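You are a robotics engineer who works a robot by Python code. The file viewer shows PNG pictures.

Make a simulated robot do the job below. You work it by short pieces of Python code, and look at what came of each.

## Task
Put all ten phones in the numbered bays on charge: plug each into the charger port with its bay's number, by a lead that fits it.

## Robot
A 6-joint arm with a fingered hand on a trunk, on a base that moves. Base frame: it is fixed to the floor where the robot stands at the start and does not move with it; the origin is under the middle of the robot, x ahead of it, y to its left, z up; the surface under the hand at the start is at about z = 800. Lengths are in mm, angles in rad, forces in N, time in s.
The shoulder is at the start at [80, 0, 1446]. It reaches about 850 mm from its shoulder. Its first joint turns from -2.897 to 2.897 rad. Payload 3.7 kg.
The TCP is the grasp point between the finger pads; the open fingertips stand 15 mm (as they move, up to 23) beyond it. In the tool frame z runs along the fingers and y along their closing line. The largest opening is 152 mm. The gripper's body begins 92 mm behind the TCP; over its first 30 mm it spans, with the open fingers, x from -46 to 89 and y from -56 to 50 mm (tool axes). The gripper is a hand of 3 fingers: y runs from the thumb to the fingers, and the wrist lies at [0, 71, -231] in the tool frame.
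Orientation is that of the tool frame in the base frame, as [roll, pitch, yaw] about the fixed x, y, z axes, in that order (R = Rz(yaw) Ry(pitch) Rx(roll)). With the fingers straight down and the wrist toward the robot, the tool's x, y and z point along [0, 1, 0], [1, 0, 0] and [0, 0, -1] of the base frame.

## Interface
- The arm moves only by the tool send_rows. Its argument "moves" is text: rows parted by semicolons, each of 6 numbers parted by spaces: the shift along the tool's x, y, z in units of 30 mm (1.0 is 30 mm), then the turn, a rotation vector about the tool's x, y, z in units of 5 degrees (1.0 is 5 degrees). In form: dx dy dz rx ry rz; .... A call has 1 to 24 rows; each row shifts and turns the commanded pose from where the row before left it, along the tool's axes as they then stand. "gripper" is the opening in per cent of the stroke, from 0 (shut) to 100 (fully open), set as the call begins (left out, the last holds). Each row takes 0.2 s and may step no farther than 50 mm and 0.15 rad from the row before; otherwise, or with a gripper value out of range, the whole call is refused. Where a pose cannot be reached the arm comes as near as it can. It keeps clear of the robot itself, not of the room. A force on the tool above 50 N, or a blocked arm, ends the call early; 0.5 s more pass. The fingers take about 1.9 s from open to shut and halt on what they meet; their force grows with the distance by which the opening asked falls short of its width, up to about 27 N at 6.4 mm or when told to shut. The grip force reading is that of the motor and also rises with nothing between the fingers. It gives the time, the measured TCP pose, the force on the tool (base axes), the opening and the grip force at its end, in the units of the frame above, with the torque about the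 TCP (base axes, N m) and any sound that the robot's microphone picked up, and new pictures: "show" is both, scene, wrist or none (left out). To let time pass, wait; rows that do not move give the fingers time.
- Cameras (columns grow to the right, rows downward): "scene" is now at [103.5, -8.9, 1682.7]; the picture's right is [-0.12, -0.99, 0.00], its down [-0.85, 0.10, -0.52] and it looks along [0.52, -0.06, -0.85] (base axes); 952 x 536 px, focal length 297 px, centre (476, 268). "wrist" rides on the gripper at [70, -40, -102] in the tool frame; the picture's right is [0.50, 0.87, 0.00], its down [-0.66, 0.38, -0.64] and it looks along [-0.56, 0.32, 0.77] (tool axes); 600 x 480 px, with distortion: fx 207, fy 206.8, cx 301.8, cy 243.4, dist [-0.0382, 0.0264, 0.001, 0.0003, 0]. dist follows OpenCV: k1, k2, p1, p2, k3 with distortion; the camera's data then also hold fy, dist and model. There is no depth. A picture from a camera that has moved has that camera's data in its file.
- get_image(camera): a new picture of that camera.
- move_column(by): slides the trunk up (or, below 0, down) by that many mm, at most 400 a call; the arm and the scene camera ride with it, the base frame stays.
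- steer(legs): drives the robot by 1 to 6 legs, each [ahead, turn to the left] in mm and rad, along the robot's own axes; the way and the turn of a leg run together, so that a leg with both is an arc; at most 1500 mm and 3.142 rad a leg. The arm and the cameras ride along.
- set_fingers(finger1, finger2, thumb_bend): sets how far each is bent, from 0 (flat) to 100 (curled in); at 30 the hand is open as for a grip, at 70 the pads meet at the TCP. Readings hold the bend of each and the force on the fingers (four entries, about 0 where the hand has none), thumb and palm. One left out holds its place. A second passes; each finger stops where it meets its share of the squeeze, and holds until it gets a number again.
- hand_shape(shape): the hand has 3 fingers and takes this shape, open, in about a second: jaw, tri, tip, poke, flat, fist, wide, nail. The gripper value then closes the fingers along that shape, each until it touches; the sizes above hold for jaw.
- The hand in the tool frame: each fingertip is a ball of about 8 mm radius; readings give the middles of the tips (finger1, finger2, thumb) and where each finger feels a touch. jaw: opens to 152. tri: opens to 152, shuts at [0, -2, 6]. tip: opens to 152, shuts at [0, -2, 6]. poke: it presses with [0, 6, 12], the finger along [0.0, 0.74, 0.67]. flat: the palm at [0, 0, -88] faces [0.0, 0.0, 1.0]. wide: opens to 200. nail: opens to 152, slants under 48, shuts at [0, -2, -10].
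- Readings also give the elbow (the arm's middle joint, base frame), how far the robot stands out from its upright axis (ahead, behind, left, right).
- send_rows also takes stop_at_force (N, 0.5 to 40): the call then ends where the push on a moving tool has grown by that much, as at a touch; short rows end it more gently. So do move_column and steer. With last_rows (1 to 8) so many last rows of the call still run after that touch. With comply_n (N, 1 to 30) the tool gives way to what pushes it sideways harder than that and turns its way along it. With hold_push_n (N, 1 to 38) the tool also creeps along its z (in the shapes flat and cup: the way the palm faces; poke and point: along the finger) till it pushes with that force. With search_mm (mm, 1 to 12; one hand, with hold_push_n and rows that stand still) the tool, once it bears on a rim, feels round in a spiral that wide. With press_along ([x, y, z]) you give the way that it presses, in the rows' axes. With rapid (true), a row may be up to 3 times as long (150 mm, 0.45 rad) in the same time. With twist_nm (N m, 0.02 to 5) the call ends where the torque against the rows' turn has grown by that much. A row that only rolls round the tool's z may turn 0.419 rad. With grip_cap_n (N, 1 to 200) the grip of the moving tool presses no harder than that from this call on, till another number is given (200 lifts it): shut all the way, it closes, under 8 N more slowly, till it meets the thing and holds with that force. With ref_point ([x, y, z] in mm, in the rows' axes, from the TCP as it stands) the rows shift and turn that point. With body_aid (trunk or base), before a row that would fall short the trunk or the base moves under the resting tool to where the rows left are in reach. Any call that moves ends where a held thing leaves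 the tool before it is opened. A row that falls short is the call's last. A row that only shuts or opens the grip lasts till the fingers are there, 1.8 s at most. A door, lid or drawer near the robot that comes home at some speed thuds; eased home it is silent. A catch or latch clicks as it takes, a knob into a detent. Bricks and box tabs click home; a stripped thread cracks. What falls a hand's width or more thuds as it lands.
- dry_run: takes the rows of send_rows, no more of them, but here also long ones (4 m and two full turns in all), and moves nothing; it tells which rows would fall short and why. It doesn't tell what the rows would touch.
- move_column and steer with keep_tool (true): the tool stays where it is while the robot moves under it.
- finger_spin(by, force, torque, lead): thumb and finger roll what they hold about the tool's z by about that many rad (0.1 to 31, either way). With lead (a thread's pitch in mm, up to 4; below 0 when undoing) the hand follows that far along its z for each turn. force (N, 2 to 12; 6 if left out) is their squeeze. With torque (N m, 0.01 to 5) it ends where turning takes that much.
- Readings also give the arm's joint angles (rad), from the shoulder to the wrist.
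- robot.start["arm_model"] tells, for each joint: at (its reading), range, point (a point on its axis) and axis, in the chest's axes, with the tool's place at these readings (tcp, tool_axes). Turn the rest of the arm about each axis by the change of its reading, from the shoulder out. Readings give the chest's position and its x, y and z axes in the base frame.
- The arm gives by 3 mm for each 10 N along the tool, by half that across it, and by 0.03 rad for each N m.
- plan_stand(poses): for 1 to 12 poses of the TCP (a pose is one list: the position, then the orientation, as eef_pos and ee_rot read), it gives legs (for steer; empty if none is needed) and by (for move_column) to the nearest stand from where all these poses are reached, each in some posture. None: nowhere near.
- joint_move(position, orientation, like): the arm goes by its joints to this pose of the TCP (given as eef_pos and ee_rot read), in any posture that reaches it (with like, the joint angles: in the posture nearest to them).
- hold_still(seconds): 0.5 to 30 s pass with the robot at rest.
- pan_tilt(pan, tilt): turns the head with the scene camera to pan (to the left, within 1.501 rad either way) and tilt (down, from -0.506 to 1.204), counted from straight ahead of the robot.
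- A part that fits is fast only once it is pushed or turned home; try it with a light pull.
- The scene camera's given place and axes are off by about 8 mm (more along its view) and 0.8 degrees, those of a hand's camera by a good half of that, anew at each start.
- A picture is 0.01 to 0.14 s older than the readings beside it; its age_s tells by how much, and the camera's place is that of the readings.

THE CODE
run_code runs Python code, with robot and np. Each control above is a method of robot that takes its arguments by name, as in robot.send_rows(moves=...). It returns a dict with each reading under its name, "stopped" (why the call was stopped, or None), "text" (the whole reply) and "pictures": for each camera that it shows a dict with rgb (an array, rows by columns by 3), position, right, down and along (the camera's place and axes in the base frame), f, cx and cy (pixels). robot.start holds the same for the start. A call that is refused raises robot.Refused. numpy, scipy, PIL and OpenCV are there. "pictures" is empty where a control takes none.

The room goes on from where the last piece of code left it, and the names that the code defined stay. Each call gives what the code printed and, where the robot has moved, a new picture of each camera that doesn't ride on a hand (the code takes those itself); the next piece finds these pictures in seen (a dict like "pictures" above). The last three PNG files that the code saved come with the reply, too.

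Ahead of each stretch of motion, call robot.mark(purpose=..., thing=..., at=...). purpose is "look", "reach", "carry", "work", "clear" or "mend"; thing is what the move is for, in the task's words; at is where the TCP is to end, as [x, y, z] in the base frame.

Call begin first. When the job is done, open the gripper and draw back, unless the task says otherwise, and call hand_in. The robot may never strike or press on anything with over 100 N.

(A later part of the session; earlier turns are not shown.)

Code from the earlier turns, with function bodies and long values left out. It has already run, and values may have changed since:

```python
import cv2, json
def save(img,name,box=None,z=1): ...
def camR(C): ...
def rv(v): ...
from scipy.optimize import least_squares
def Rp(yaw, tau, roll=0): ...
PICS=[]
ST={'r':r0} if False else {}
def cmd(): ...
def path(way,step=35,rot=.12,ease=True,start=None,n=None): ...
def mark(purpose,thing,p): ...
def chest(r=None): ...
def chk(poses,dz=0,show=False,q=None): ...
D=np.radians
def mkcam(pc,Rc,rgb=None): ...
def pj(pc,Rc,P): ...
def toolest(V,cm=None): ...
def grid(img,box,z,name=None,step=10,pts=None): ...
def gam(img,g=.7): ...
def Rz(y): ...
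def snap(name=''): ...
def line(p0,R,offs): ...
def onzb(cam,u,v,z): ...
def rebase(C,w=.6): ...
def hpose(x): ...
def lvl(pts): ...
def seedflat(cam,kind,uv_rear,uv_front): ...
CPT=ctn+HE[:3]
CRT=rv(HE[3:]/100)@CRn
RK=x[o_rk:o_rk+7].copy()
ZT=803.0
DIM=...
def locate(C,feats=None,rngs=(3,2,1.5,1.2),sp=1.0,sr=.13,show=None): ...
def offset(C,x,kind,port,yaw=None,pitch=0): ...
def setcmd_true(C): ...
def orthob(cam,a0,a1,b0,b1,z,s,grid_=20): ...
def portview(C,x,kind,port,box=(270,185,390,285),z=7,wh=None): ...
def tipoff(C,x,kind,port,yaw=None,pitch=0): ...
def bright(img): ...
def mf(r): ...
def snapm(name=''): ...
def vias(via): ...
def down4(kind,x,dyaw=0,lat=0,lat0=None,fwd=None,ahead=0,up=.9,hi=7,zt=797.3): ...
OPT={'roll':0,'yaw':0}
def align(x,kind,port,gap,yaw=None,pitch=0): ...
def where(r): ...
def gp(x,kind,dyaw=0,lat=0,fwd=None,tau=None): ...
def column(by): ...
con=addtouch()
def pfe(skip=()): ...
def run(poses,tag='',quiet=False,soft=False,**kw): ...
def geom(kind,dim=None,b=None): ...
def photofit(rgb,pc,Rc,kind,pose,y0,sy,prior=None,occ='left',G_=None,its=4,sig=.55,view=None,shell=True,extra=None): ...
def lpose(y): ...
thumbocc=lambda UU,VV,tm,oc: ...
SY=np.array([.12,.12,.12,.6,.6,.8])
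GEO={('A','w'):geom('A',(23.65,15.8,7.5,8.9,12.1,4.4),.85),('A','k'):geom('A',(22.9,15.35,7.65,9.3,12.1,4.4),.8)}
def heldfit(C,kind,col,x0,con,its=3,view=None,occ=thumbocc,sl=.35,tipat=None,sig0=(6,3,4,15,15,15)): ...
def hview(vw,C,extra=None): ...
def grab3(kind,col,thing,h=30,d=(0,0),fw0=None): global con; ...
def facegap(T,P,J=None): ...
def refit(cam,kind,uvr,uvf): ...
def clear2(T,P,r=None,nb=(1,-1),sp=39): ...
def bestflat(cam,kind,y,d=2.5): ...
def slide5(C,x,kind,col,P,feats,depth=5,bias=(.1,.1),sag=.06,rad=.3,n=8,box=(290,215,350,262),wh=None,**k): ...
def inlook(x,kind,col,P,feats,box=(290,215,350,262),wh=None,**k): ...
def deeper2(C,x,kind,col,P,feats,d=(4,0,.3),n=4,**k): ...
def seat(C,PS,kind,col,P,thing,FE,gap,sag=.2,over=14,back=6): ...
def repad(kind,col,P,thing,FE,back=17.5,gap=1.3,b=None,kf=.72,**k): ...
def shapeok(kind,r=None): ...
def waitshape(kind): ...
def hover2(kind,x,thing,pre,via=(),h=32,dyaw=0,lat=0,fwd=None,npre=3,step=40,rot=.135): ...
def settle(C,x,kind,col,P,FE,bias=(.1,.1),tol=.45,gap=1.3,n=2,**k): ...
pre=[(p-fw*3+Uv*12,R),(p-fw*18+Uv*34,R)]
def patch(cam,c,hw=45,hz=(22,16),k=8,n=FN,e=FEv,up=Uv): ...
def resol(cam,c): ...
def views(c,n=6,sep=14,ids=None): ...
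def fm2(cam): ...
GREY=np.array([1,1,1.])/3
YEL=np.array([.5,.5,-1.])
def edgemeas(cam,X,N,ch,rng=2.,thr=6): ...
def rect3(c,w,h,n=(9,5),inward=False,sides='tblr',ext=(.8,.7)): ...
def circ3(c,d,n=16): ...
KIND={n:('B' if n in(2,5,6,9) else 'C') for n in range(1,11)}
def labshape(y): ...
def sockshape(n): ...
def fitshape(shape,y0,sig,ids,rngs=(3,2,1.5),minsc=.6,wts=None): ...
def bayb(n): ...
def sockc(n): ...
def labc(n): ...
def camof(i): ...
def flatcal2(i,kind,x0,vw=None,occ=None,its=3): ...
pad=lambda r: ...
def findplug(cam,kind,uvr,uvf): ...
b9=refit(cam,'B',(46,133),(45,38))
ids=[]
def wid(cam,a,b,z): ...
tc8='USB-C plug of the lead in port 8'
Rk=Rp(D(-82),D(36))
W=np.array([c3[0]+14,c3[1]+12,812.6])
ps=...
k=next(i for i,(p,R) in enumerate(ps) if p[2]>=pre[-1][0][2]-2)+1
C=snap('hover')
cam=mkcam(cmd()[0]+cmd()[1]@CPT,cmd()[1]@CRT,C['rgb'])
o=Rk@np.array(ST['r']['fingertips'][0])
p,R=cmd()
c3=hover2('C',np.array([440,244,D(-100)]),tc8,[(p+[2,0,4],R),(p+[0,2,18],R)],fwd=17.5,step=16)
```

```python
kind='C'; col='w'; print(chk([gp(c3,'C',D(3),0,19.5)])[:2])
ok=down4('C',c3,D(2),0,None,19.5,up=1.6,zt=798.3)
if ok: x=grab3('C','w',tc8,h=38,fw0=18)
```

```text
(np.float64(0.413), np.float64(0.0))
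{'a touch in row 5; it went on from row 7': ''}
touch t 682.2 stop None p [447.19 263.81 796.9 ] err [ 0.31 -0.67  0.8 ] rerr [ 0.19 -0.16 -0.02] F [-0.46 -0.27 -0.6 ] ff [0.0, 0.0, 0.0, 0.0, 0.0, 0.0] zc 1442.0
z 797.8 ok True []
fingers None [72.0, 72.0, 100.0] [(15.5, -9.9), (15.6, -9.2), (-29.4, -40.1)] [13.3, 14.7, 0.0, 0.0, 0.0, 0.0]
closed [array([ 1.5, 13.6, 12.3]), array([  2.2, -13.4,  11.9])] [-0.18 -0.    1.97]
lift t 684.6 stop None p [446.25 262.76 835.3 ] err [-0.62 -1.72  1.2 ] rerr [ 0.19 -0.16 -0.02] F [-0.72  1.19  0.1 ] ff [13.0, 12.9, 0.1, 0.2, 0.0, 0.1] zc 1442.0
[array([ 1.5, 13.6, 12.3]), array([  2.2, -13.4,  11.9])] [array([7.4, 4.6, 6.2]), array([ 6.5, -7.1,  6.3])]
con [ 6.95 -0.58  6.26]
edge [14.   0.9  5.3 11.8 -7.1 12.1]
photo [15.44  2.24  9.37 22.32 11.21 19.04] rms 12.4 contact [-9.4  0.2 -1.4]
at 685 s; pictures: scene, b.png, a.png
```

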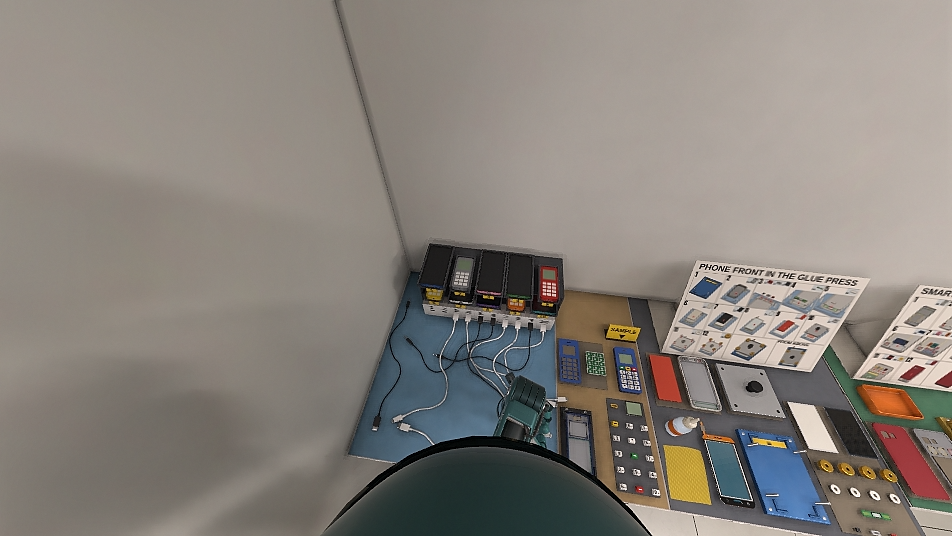

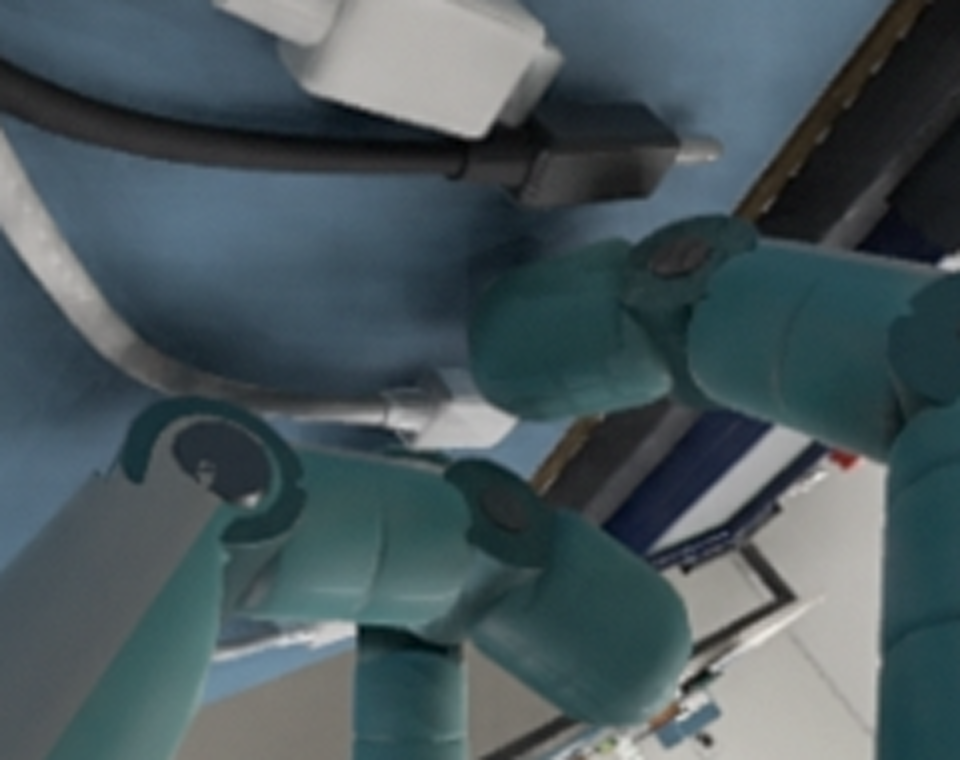

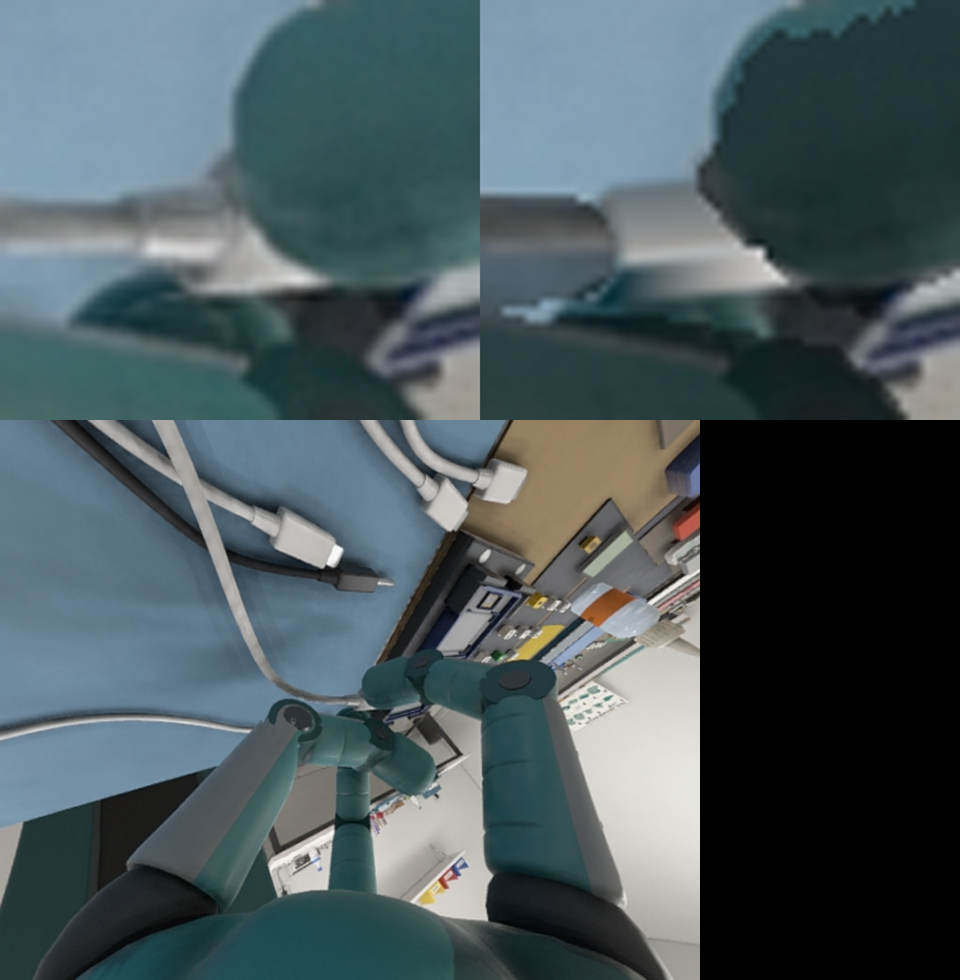

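```python
C=PICS[-1]; print(con,lvl(C['r']['touch']),lvl(C['r']['fingertips'][:2]))
def wire(C,kind,x,box=(285,215,345,260),z=14,img=None):
    im=grid(bright(C['rgb']) if img is None else img,box,z); p,R=hpose(x); L,W,H,l,w,h=DIM[kind]
    def seg(a,b,col):
        P_=np.linspace(a,b,25)@R.T+p
        for u,v in pj(CPT,CRT,P_): cv2.circle(im,(int(round((u-box[0])*z)),int(round((v-box[1])*z))),1,col,-1)
    for (x0,x1,ww,hh),col in (((-L,0,W,H),(255,0,0)),((0,l,w,h),(0,0,255))):
        for sy in(-1,1):
            for sz in(-1,1): seg([x0,sy*ww/2,sz*hh/2],[x1,sy*ww/2,sz*hh/2],col)
        for xx in(x0,x1):
            for s in(-1,1): seg([xx,s*ww/2,-hh/2],[xx,s*ww/2,hh/2],col); seg([xx,-ww/2,s*hh/2],[xx,ww/2,s*hh/2],col)
    seg([-L-20,0,0],[-L,0,0],(255,255,0)); return im
out=[]
for x0 in ([19,-.6,6.3,0,-4,0],[20.5,-.6,6.3,-3,-4,0],[19,-.6,7,3,0,0]):
    vw=[]; out.append(heldfit(C,kind,col,x0,con,view=vw,sig0=(2,2,2,5,6,5)))
save(np.hstack([wire(C,kind,out[0],z=13),grid(bright(C['rgb']),(285,215,345,260),13)]),'a.png')
```

```text
[ 6.95 -0.58  6.26] [array([7.4, 4.6, 6.2]), array([ 6.5, -7.1,  6.3])] [array([ 1.5, 13.6, 12.3]), array([  2.2, -13.4,  11.9])]
photo [22.17 -0.03  5.91  1.78 -2.9  -2.5 ] rms 10.2 contact [-15.2  -0.1  -0.4]
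photo [22.45  0.25  6.16  2.74 -1.97 -2.24] rms 10.1 contact [-15.5  -0.1  -0.4]
photo [17.47  0.12  6.75  4.33  0.09  2.03] rms 12.8 contact [-10.5   0.1  -0.5]
at 685 s; pictures: a.png
```

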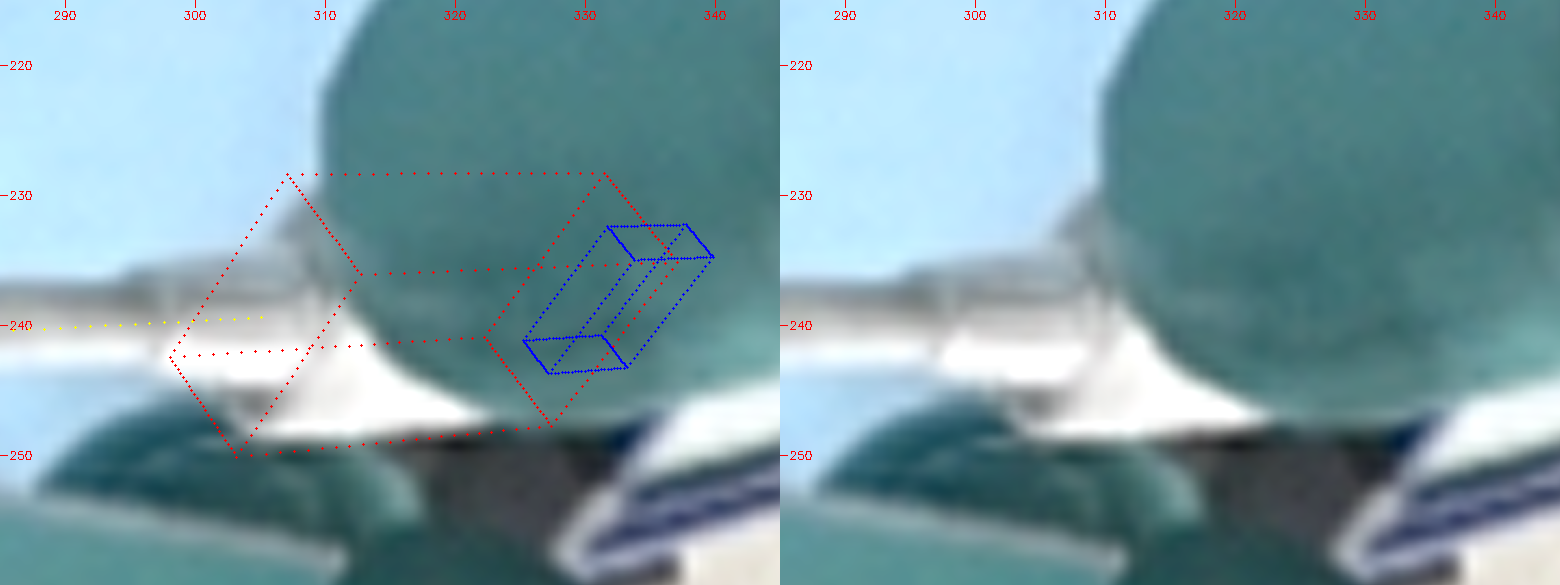

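```python
FING=[]
def addfing(r=None):
    r=r or ST['r']; t=r.get('touch')
    if t and t[0] is not None and t[1] is not None:
        v=np.r_[np.mean(lvl(t[:2]),0),np.mean(lvl(r['fingertips'][:2]),0)[1]]
        if not FING or abs(v-FING[-1]).max()>1e-6: FING.append(v)
def conf(n=6):
    a=np.mean(FING[-n:],0); return np.array([a[0],(a[1]+a[3])/2,a[2]]),.33/np.sqrt(2*len(FING[-n:]))
YK={'A':-2.7,'C':-4.,'B':-5.}
def held2(C,kind,col,x0,cn,sc=.2,view=None,its=3,sy=1.6,sig0=(3,3,3,8,8,5),quiet=False,extra=None):
    x0=np.array(x0[:6],float)
    def pri(z):
        p,Rl=lpose(z); q=Rl.T@(cn-p); o=[q[1]/np.hypot(sc,.12),(q[2]+.7)/1.,(z[3]-(-1+YK[kind]*cn[1]))/np.hypot(sy,sc*4)]
        if extra: o+=list(extra(z))
        return np.r_[np.array(o)*1.6,(z-x0)/sig0]
    y,sd,rms=photofit(C['rgb'],CPT,CRT,kind,hpose,x0,SY,prior=pri,occ=thumbocc,view=view,G_=GEO[kind,col],its=its); p,Rl=lpose(y)
    if not quiet: print('held',y.round(2),'rms',round(rms,1),'contact',(Rl.T@(cn-p)).round(1),'tip',(p+Rl[:,0]*DIM[kind][3]).round(2))
    return y
PLUGGED=set()
def phfeats(skip=()):
    F=[]
    for n in range(1,11):
        F.append(('L%d'%n,)+rect3(labc(n),29.75,13.92,n=(11,7),inward=True)+(YEL,))
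        if n not in PLUGGED and n not in skip: F.append(('S%d'%n,)+(circ3(sockc(n),4.43) if KIND[n]=='B' else rect3(sockc(n),9.53,3.5,n=(7,3),ext=(.72,.4)))+(GREY,))
    for f in pfe(): F.append((f[0],f[1],f[3],GREY))
    return F
def locate2(C,feats,rngs=(3.5,2,1.5,1.2),sp=1.2,sr=.15,minsc=.55,quiet=False):
    T0=toolest(C,C.get('cmd')); y=np.zeros(6); cam0=C.get('cam2') or mkcam(CPT,CRT,C['rgb']); C['cam2']=cam0
    def cam_(y):
        R=rv(np.radians(y[3:]))@T0[1]; p=T0[0]+y[:3]; return p,R,p+R@CPT,R@CRT
    for rng in rngs:
        p,R,pc,Rc=cam_(y); cam0['position']=pc; cam0['right'],cam0['down'],cam0['along']=Rc.T; O=[]; used=[]
        for nm,X,N,ch in feats:
            if ((X[0]-pc)@Rc[:,2])<15: continue
            tg,nn,w,sc=edgemeas(cam0,X,N,ch,rng); w=w*(sc>minsc)/np.hypot(.3,.15*sc)*min(1,np.sqrt(24/len(X))); m=w>0
            if m.sum()>=5: O.append((X[m],tg[m],nn[m],w[m])); used.append((nm,int(m.sum())))
        X,tg,nn,w=[np.concatenate(a) for a in zip(*O)]
        def f(z):
            e=((pj(*cam_(z)[2:],X)-tg)*nn).sum(1)*w; return np.r_[np.sign(e)*np.sqrt(2*np.log1p(e*e/2)),z[:3]/sp*2,z[3:]/sr*2]
        so=least_squares(f,y); y=so.x
    p,R,pc,Rc=cam_(y); C['T']=(p,R); C['cam']=mkcam(pc,Rc,C['rgb']); C['cam']['fm2']=cam0.get('fm2'); sd=np.sqrt(np.diag(np.linalg.inv(so.jac.T@so.jac)))
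    if not quiet: print('locate2',y.round(2),'sd',sd[:3].round(2),'med',np.median(abs(so.fun)).round(2),used)
    return C
for i in (247,275,284):
    c=dict(PICS[i]); t0=c['T']; locate2(c,phfeats()); print('  diff',c['T'][0]-t0[0])
FING.clear(); addfing(); cn,sc=conf(); x=held2(C,kind,col,out[0],cn,sc)
P=sockc(8); OPT.update(roll=0,yaw=0,pitch=0); T=align(x,kind,P+[0,0,-6],12); print(T[0])
VIA=[((500,290,885),-62,34),((590,370,905),-15,34),((670,420,902),0,34)]
pc,Rc=chest(); ps=path(vias(VIA)+[T],step=38,rot=.125,start=(cmd()[0]+[0,0,30],cmd()[1])); print(len(ps),chk(ps+[align(x,kind,P,-12)],dz=30)[:2])
```

```text
locate2 [ 0.29  0.57  0.79  0.08  0.02 -0.05] sd [0.06 0.04 0.03] med 0.22 [('L7', 22), ('S7', 20), ('L8', 28), ('S8', 20), ('L10', 7), ('P2', 9), ('D3', 37), ('D5', 38), ('D8', 54), ('D9', 29), ('D10', 20), ('D2', 7)]
  diff [-0.02  0.07 -0.01]
locate2 [-0.51 -0.2   1.84  0.2   0.02 -0.03] sd [0.07 0.04 0.05] med 0.33 [('L6', 25), ('S6', 16), ('L7', 21), ('S7', 20), ('S8', 7), ('L9', 22), ('L10', 11), ('P1', 24), ('P2', 17), ('D3', 31), ('D6', 36), ('D7', 12), ('D8', 24), ('D9', 21), ('D10', 16), ('D1', 34), ('D2', 5)]
  diff [ 0.08  0.01 -0.02]
locate2 [-0.23 -0.32 -0.39 -0.01  0.06  0.05] sd [0.05 0.03 0.04] med 0.32 [('L6', 26), ('S6', 16), ('L7', 9), ('S7', 20), ('L8', 12), ('L9', 22), ('L10', 22), ('P1', 24), ('P2', 24), ('D3', 37), ('D5', 11), ('D6', 37), ('D7', 12), ('D8', 19), ('D9', 16), ('D10', 5), ('D1', 34), ('D2', 40)]
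  diff [ 0.09  0.03 -0.04]
held [22.5  -0.03  5.9   1.81 -2.69 -3.39] rms 10.2 contact [-15.6  -0.   -0.4] tip [28.79  0.17  5.6 ]
[707.58 429.51 893.74]
18 (np.float64(0.163), np.float64(0.0))
at 685 s; pictures: none, as the robot has not moved
```

```python
import inspect
S=robot.get_image(camera='scene')['pictures']['scene']
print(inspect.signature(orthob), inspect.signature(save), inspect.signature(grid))
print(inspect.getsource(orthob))
save(cv2.resize(S['rgb'][60:400,250:750],None,fx=3,fy=3,interpolation=cv2.INTER_CUBIC),'a.png')
C=snap('pre'); save(gam(C['rgb'],.8),'b.png',z=2)
```

```text
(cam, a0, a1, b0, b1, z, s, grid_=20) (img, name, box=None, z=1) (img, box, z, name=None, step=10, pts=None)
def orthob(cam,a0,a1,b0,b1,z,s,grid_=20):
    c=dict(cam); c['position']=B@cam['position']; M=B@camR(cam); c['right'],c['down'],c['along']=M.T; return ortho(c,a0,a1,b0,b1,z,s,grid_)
at 685 s; pictures: a.png, b.png
```

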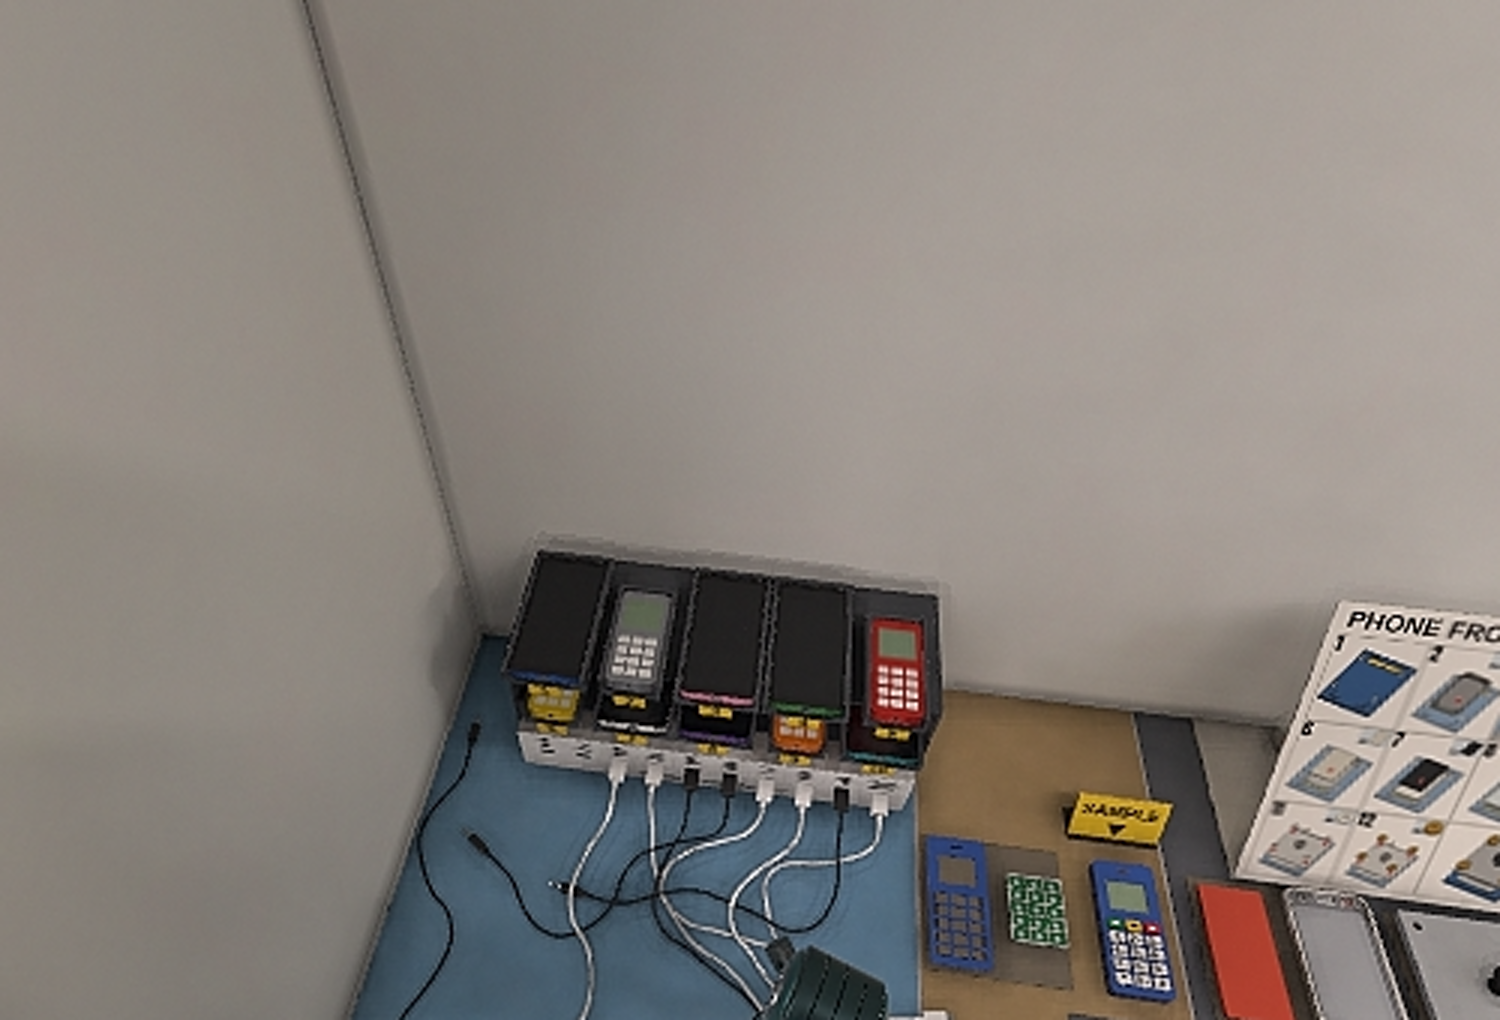

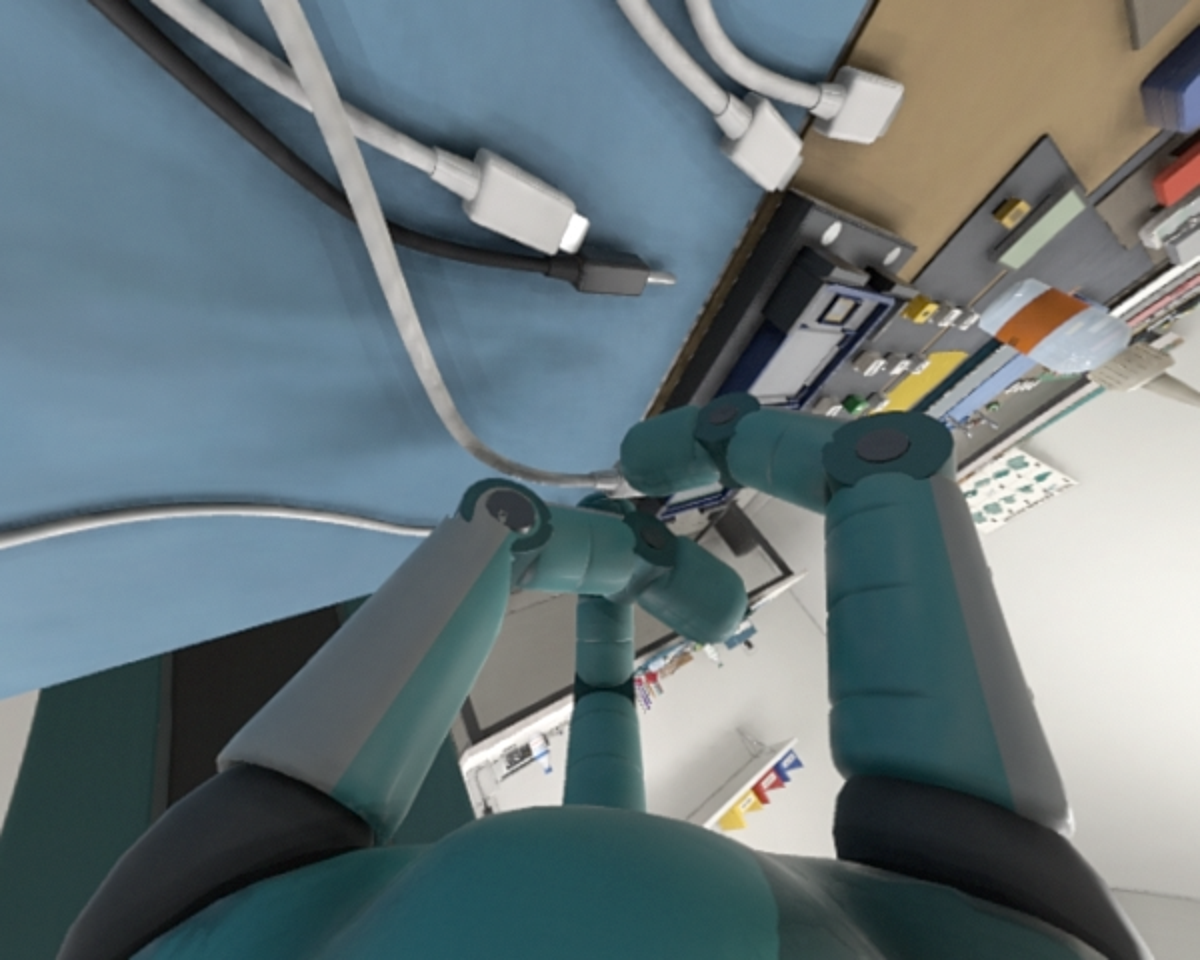

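```python
locate_old=locate
class PH(list): pass
def locate(C,feats=None,**k):
    return locate2(C,feats,**k) if isinstance(feats,PH) else locate_old(C,feats,**k)
P=sockc(8); FE=PH(phfeats()); WC=(9.53,3.5)
VIA=[((500,290,885),-62,34),((590,370,905),-15,34),((670,420,902),0,34)]
T=align(x,kind,P+[0,0,-6],12); print(T[0], facegap(T,P), facegap(align(x,kind,P,-6.3),P))
mark('carry',tc8,T[0])
column(30)
ps=path(vias(VIA)+[T],step=38,rot=.125); c=chk(ps+[align(x,kind,P,-9)]); print(len(ps),c[:2])
assert c[1]<2e-3 and c[0]>.015
r=run(ps,'carry'); addfing(r); print(lvl(r['touch']),lvl(r['fingertips']))
C=snap('front'); locate(C,FE)
vw=[]; x2=held2(C,kind,col,x,*conf(2),view=vw); offset(C,x2,kind,P); hview(vw,C,portview(C,x2,kind,P,box=(290,195,370,260),z=8,wh=WC))
save(wire(C,kind,x2),'b.png')
```

```text
[707.58 429.51 893.74] [[np.float64(23.0), np.float64(27.9)], [np.float64(25.2), np.float64(31.2)]] [[np.float64(4.7), np.float64(9.6)], [np.float64(6.9), np.float64(12.9)]]
column None 29.6 expected [446.88 264.48 863.7 ] meas [446.26 263.26 865.7 ]
18 (np.float64(0.158), np.float64(0.0))
carry t 689.7 stop None p [709.46 428.51 897.5 ] err [ 1.88 -1.    3.76] rerr [ 0.12 -0.41 -0.29] F [ 0.36 -0.03 -0.5 ] ff [13.1, 13.1, 0.1, 0.0, 0.0, 0.1] zc 1471.6
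[array([6.8, 5.5, 5.3]), array([ 6.2, -7. ,  6.1])] [array([ 1.5, 13.6, 12.3]), array([  2.2, -13.4,  11.9]), array([ 5.6, -0.3, 49.9])]
locate2 [ 0.8  -0.19  1.48  0.17 -0.03 -0.01] sd [0.06 0.05 0.05] med 0.26 [('L2', 22), ('L3', 17), ('L4', 24), ('L5', 5), ('L7', 36), ('S7', 20), ('L9', 5), ('L10', 21), ('S10', 14), ('D3', 37), ('D4', 37), ('D5', 47), ('D6', 51), ('D7', 23)]
held [ 21.26   0.03   7.58   1.17   3.6  -14.23] rms 8.3 contact [-14.6  -0.   -0.7] tip [27.54  0.16  7.98]
tip-port (fwd,left,up) [-11.47  -0.42   0.43] angle (roll,-pitch,yaw) [-10.59  -6.4   -1.88]
at 690 s; pictures: scene, a.png, b.png
```

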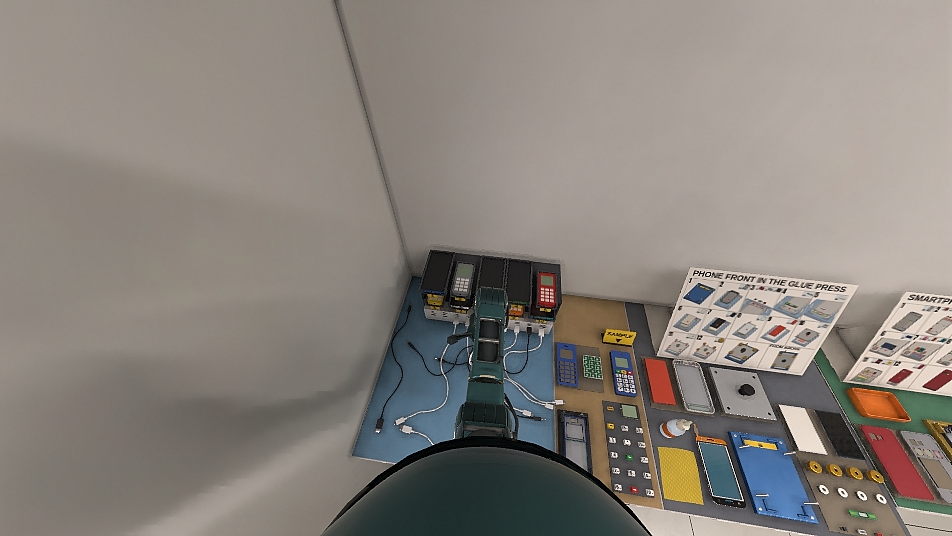

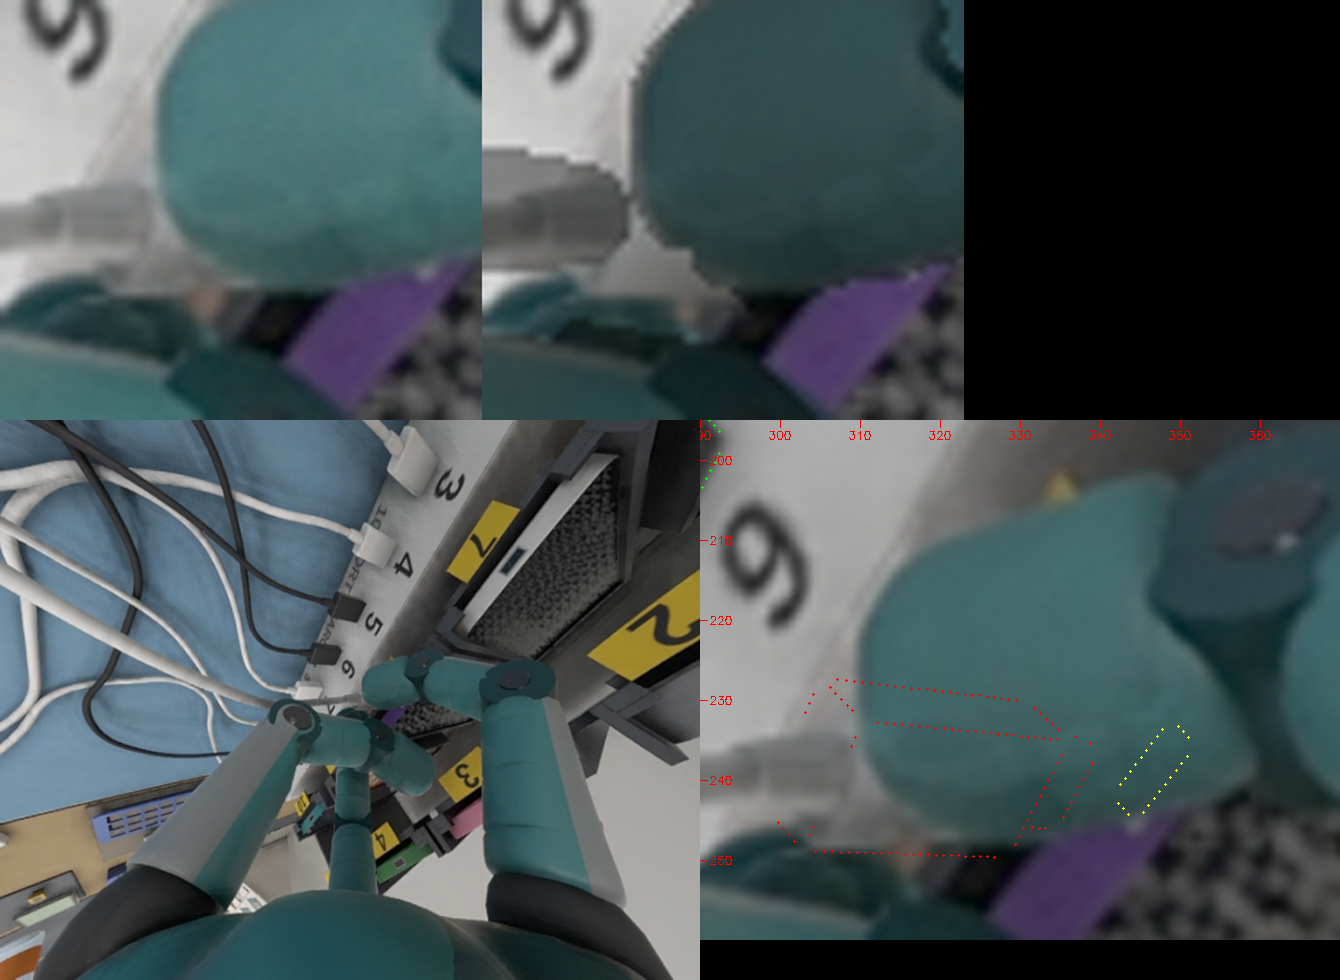

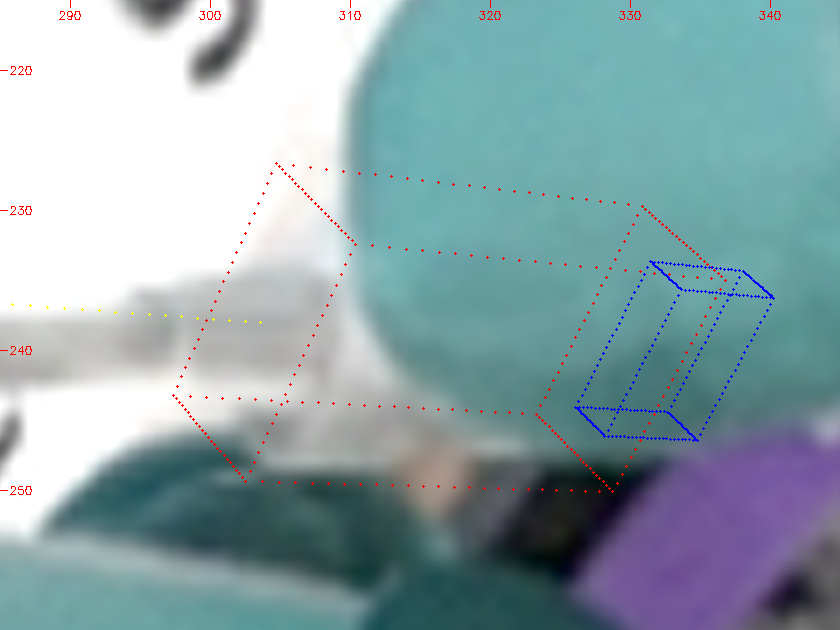

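```python
C0=[c for c in PICS if c['name']=='pre'][-1]
box=(280,222,345,260)
def ce(img,lo=60,hi=230): return (np.clip((img.astype(float)-lo)/(hi-lo),0,1)*255).astype(np.uint8)
a=np.vstack([np.hstack([grid(ce(c['rgb'],20,210),box,11),wire(c,kind,x,box=box,z=11,img=ce(c['rgb'],20,210))]) for c in (C0,C)])
save(a,'a.png'); print(FING, conf(), YK)
```

```text
[array([ 6.95, -1.25,  6.25,  0.1 ]), array([ 6.5 , -0.75,  5.7 ,  0.1 ])] (array([ 6.72, -0.45,  5.97]), np.float64(0.165)) {'A': -2.7, 'C': -4.0, 'B': -5.0}
at 690 s; pictures: a.png
```

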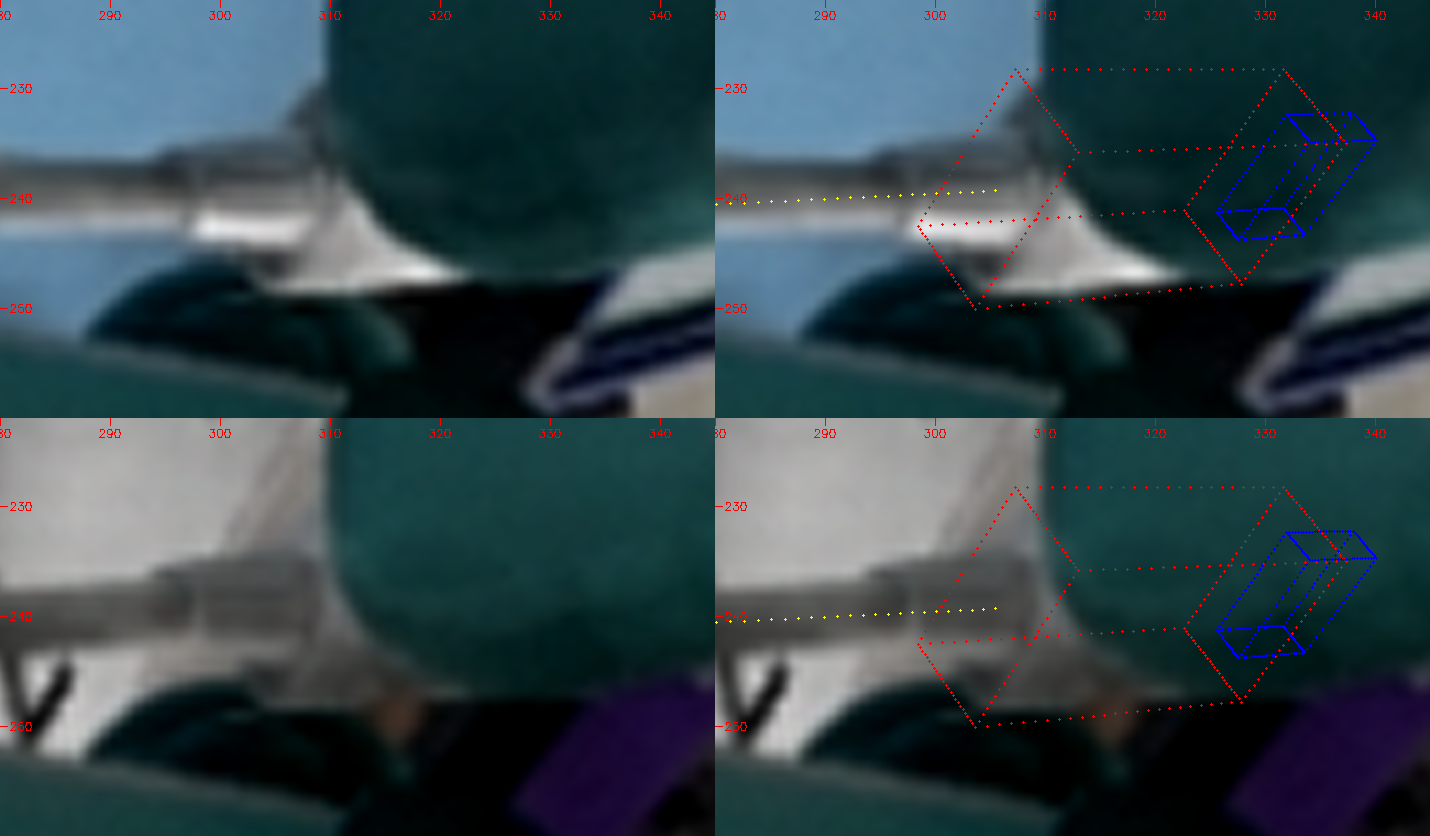

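```python
offset(C,x,kind,P)
def near(C,x,kind,P,thing,FE,gap=2.5,**k):
    setcmd_true(C); T=align(x,kind,P,gap,**k); mark('work',thing,align(x,kind,P,-4.3,**k)[0]); r=run(path([T],step=5,rot=.04),'near',quiet=True); addfing(r)
    C=snap('near'); locate(C,FE); offset(C,x,kind,P,**k); return C
C=near(C,x,kind,P,tc8,FE)
print(conf())
a=np.hstack([grid(ce(C['rgb'],20,210),box,11),wire(C,kind,x,box=box,z=11,img=ce(C['rgb'],20,210))]); save(a,'a.png'); save(gam(C['rgb'],.8),'b.png',z=2)
```

```text
tip-port (fwd,left,up) [-10.11  -0.31  -1.87] angle (roll,-pitch,yaw) [ 0.25 -0.31 -0.24]
locate2 [-0.09 -0.2   0.02  0.    0.09  0.1 ] sd [0.05 0.04 0.04] med 0.23 [('L2', 22), ('L3', 19), ('L4', 15), ('S4', 7), ('L5', 11), ('L7', 36), ('S7', 20), ('L9', 6), ('L10', 22), ('S10', 14), ('D3', 37), ('D4', 37), ('D5', 47), ('D6', 51), ('D7', 22)]
tip-port (fwd,left,up) [-2.91 -0.68 -0.89] angle (roll,-pitch,yaw) [-0.05  0.22  0.22]
(array([ 6.85, -0.48,  6.05]), np.float64(0.13472193585307482))
at 691 s; pictures: scene, a.png, b.png
```

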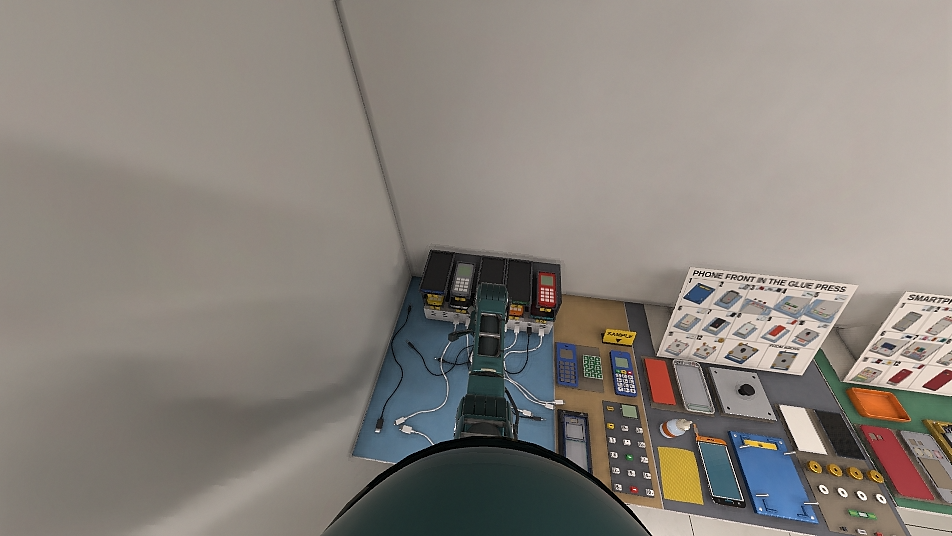

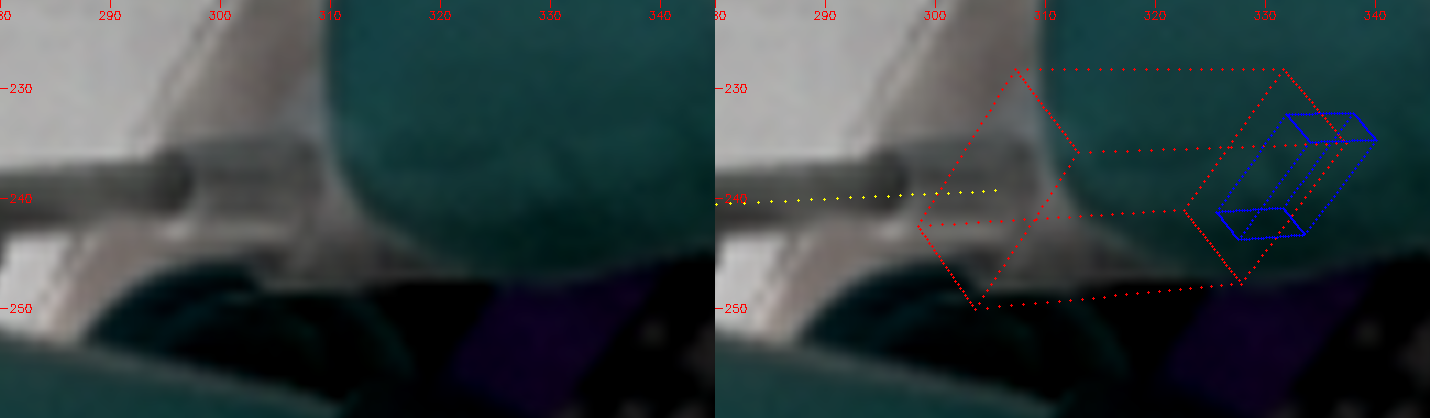

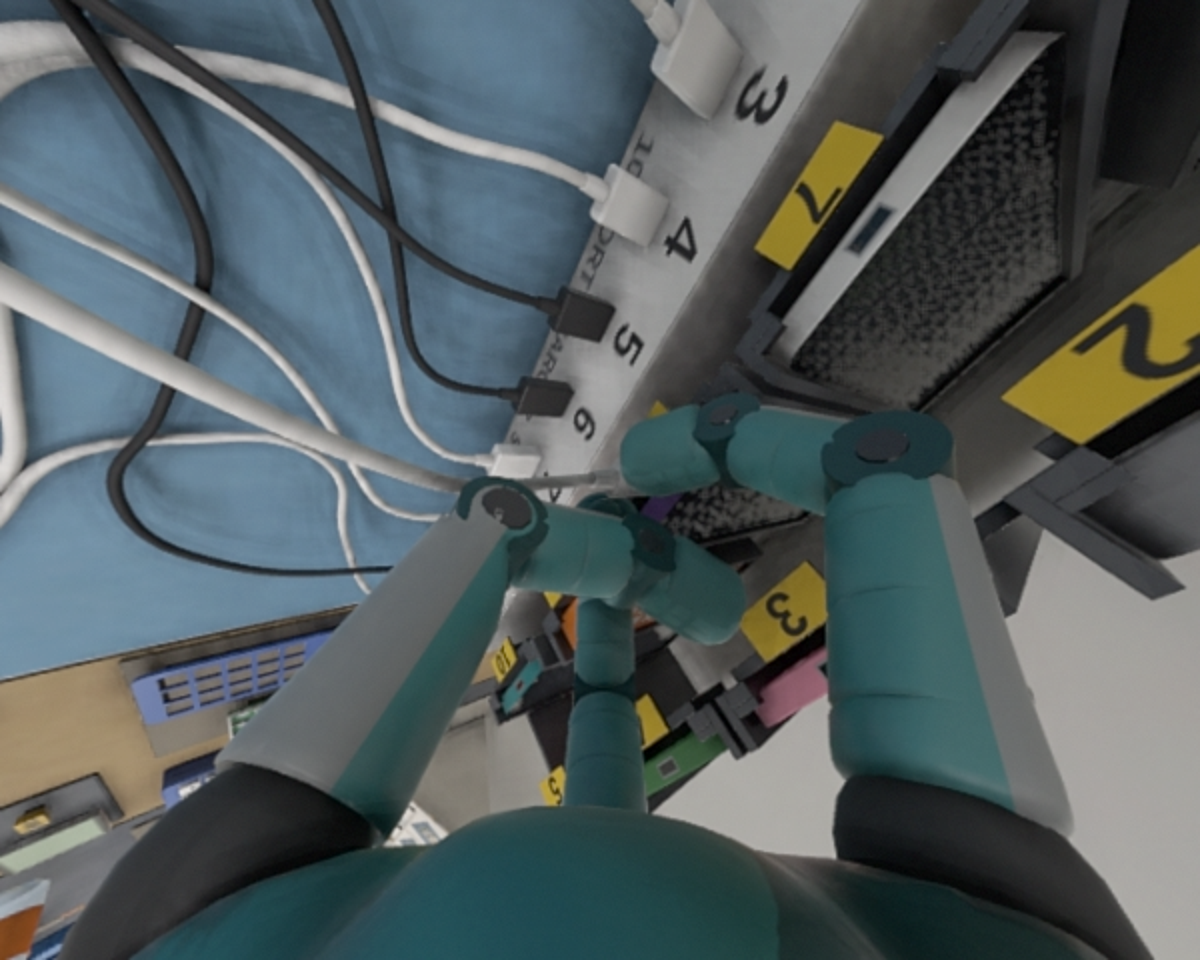

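```python
C,ok=settle(C,x,kind,col,P,FE,bias=(0,0.05),tol=.3,gap=1.5); addfing(); print(ok,conf(),mf(ST['r']))
```

```text
locate2 [-0.31 -0.8   0.54  0.02  0.04  0.02] sd [0.05 0.04 0.04] med 0.24 [('L2', 22), ('L3', 17), ('L4', 14), ('S4', 5), ('L5', 11), ('L7', 36), ('S7', 20), ('L9', 6), ('L10', 17), ('S10', 14), ('D3', 37), ('D4', 37), ('D5', 47), ('D6', 51), ('D7', 23)]
tip-port (fwd,left,up) [-2.4  -0.9  -0.11] angle (roll,-pitch,yaw) [-0.06  0.24  0.19]
locate2 [-0.72 -0.33  0.65  0.07  0.07  0.06] sd [0.05 0.04 0.04] med 0.24 [('L2', 23), ('L3', 17), ('L4', 12), ('S4', 7), ('L5', 11), ('L7', 36), ('S7', 20), ('L9', 8), ('L10', 12), ('S10', 14), ('D3', 37), ('D4', 37), ('D5', 47), ('D6', 51), ('D7', 21)]
tip-port (fwd,left,up) [-1.21  0.02 -0.36] angle (roll,-pitch,yaw) [-0.06  0.27  0.21]
True (array([ 7.02, -0.46,  6.19]), np.float64(0.11667261889578034)) [-0.53 -0.85  0.8 ]
at 692 s; pictures: scene
```

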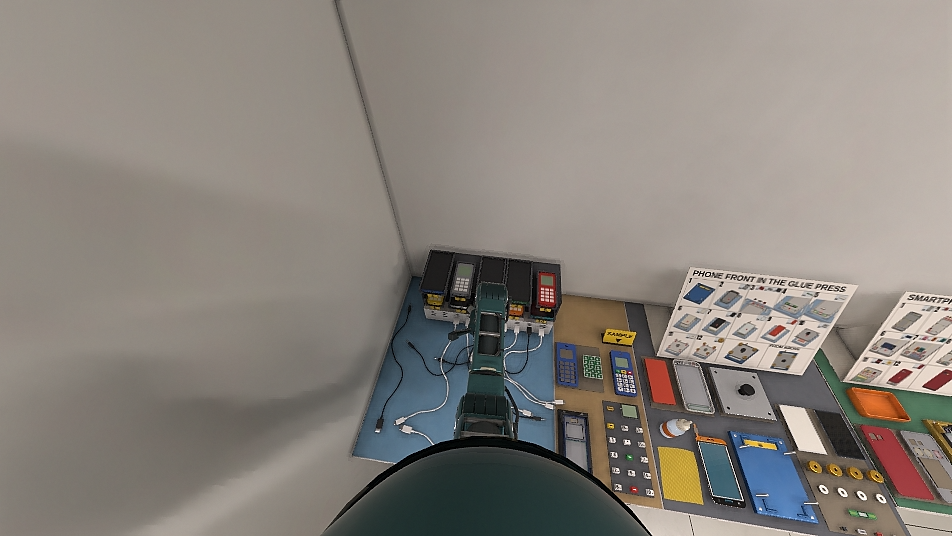

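```python
def look6(x,kind,P,FE,box=(280,215,350,260),**k):
    C=snapm('in'); locate(C,FE); offset(C,x,kind,P,**k); r=ST['r']; print('touch',lvl(r['touch']) if r.get('touch') else None,'tips',lvl(r['fingertips'][:2]),r['finger forces'][:2])
    im=gam(C['rgb'],.7); save(np.hstack([grid(im,box,10),wire(C,kind,x,box=box,z=10,img=im)]),'a.png'); return C
def slide6(C,x,kind,P,FE,depth=4,bias=(0,.05),sag=.06,rad=.25,n=6,**k):
    setcmd_true(C); o=tipoff(C,x,kind,P,**k); p,R=cmd(); Rw=Rz(k.get('yaw') or RK[4])@rv([0,-k.get('pitch',0),0])
    L=[(o[0],0,0)] if np.hypot(bias[0]-o[1],bias[1]-o[2])>.3 else []
    L+=[(d,0,0) for d in (-1,-.3) if d>o[0]+.2]
    for i,d in enumerate(np.linspace(.3,depth,n)):
        a=i*2*np.pi/4.5; q=rad*min(1,i/1.5); L.append((d,-q*np.cos(a),q*np.sin(a)))
    L+=[(depth,0,0)]*3
    r=run(line(p,R,[Rw@[d-o[0],bias[0]-o[1]+u,bias[1]-o[2]+v+sag*max(0,d)] for d,u,v in L]),'slide'); where(r); print(r.get('heard'))
    return look6(x,kind,P,FE,**k)
C=slide6(C,x,kind,P,FE)
```

```text
slide t 694.9 stop None p [720.87 429.04 902.  ] err [-2.67 -0.2   1.84] rerr [-0.02  0.02 -0.11] F [-4.04  0.34 -0.3 ] ff [14.7, 14.9, 0.1, 0.1, 0.0, 0.1] zc 1471.8
F [-3.84  0.29  0.3 ] T [-0.   -0.05  0.  ] acts at y,z [ 0. 13.]
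None
locate2 [ 0.59  0.39 -1.25  0.04  0.04  0.08] sd [0.06 0.04 0.04] med 0.26 [('L2', 23), ('L3', 17), ('L4', 9), ('L5', 11), ('L7', 36), ('S7', 20), ('L8', 11), ('L9', 7), ('L10', 11), ('S10', 14), ('D3', 36), ('D4', 37), ('D5', 47), ('D6', 51), ('D7', 14)]
tip-port (fwd,left,up) [ 1.23 -0.08  0.85] angle (roll,-pitch,yaw) [-0.06  0.31  0.19]
touch [array([7.2, 5.3, 6.1]), array([ 6.8, -7.9,  6. ])] tips [array([ 0.9, 11.3, 12.3]), array([  2.2, -13.4,  11.9])] [14.7, 14.9]
at 695 s; pictures: scene, a.png
```

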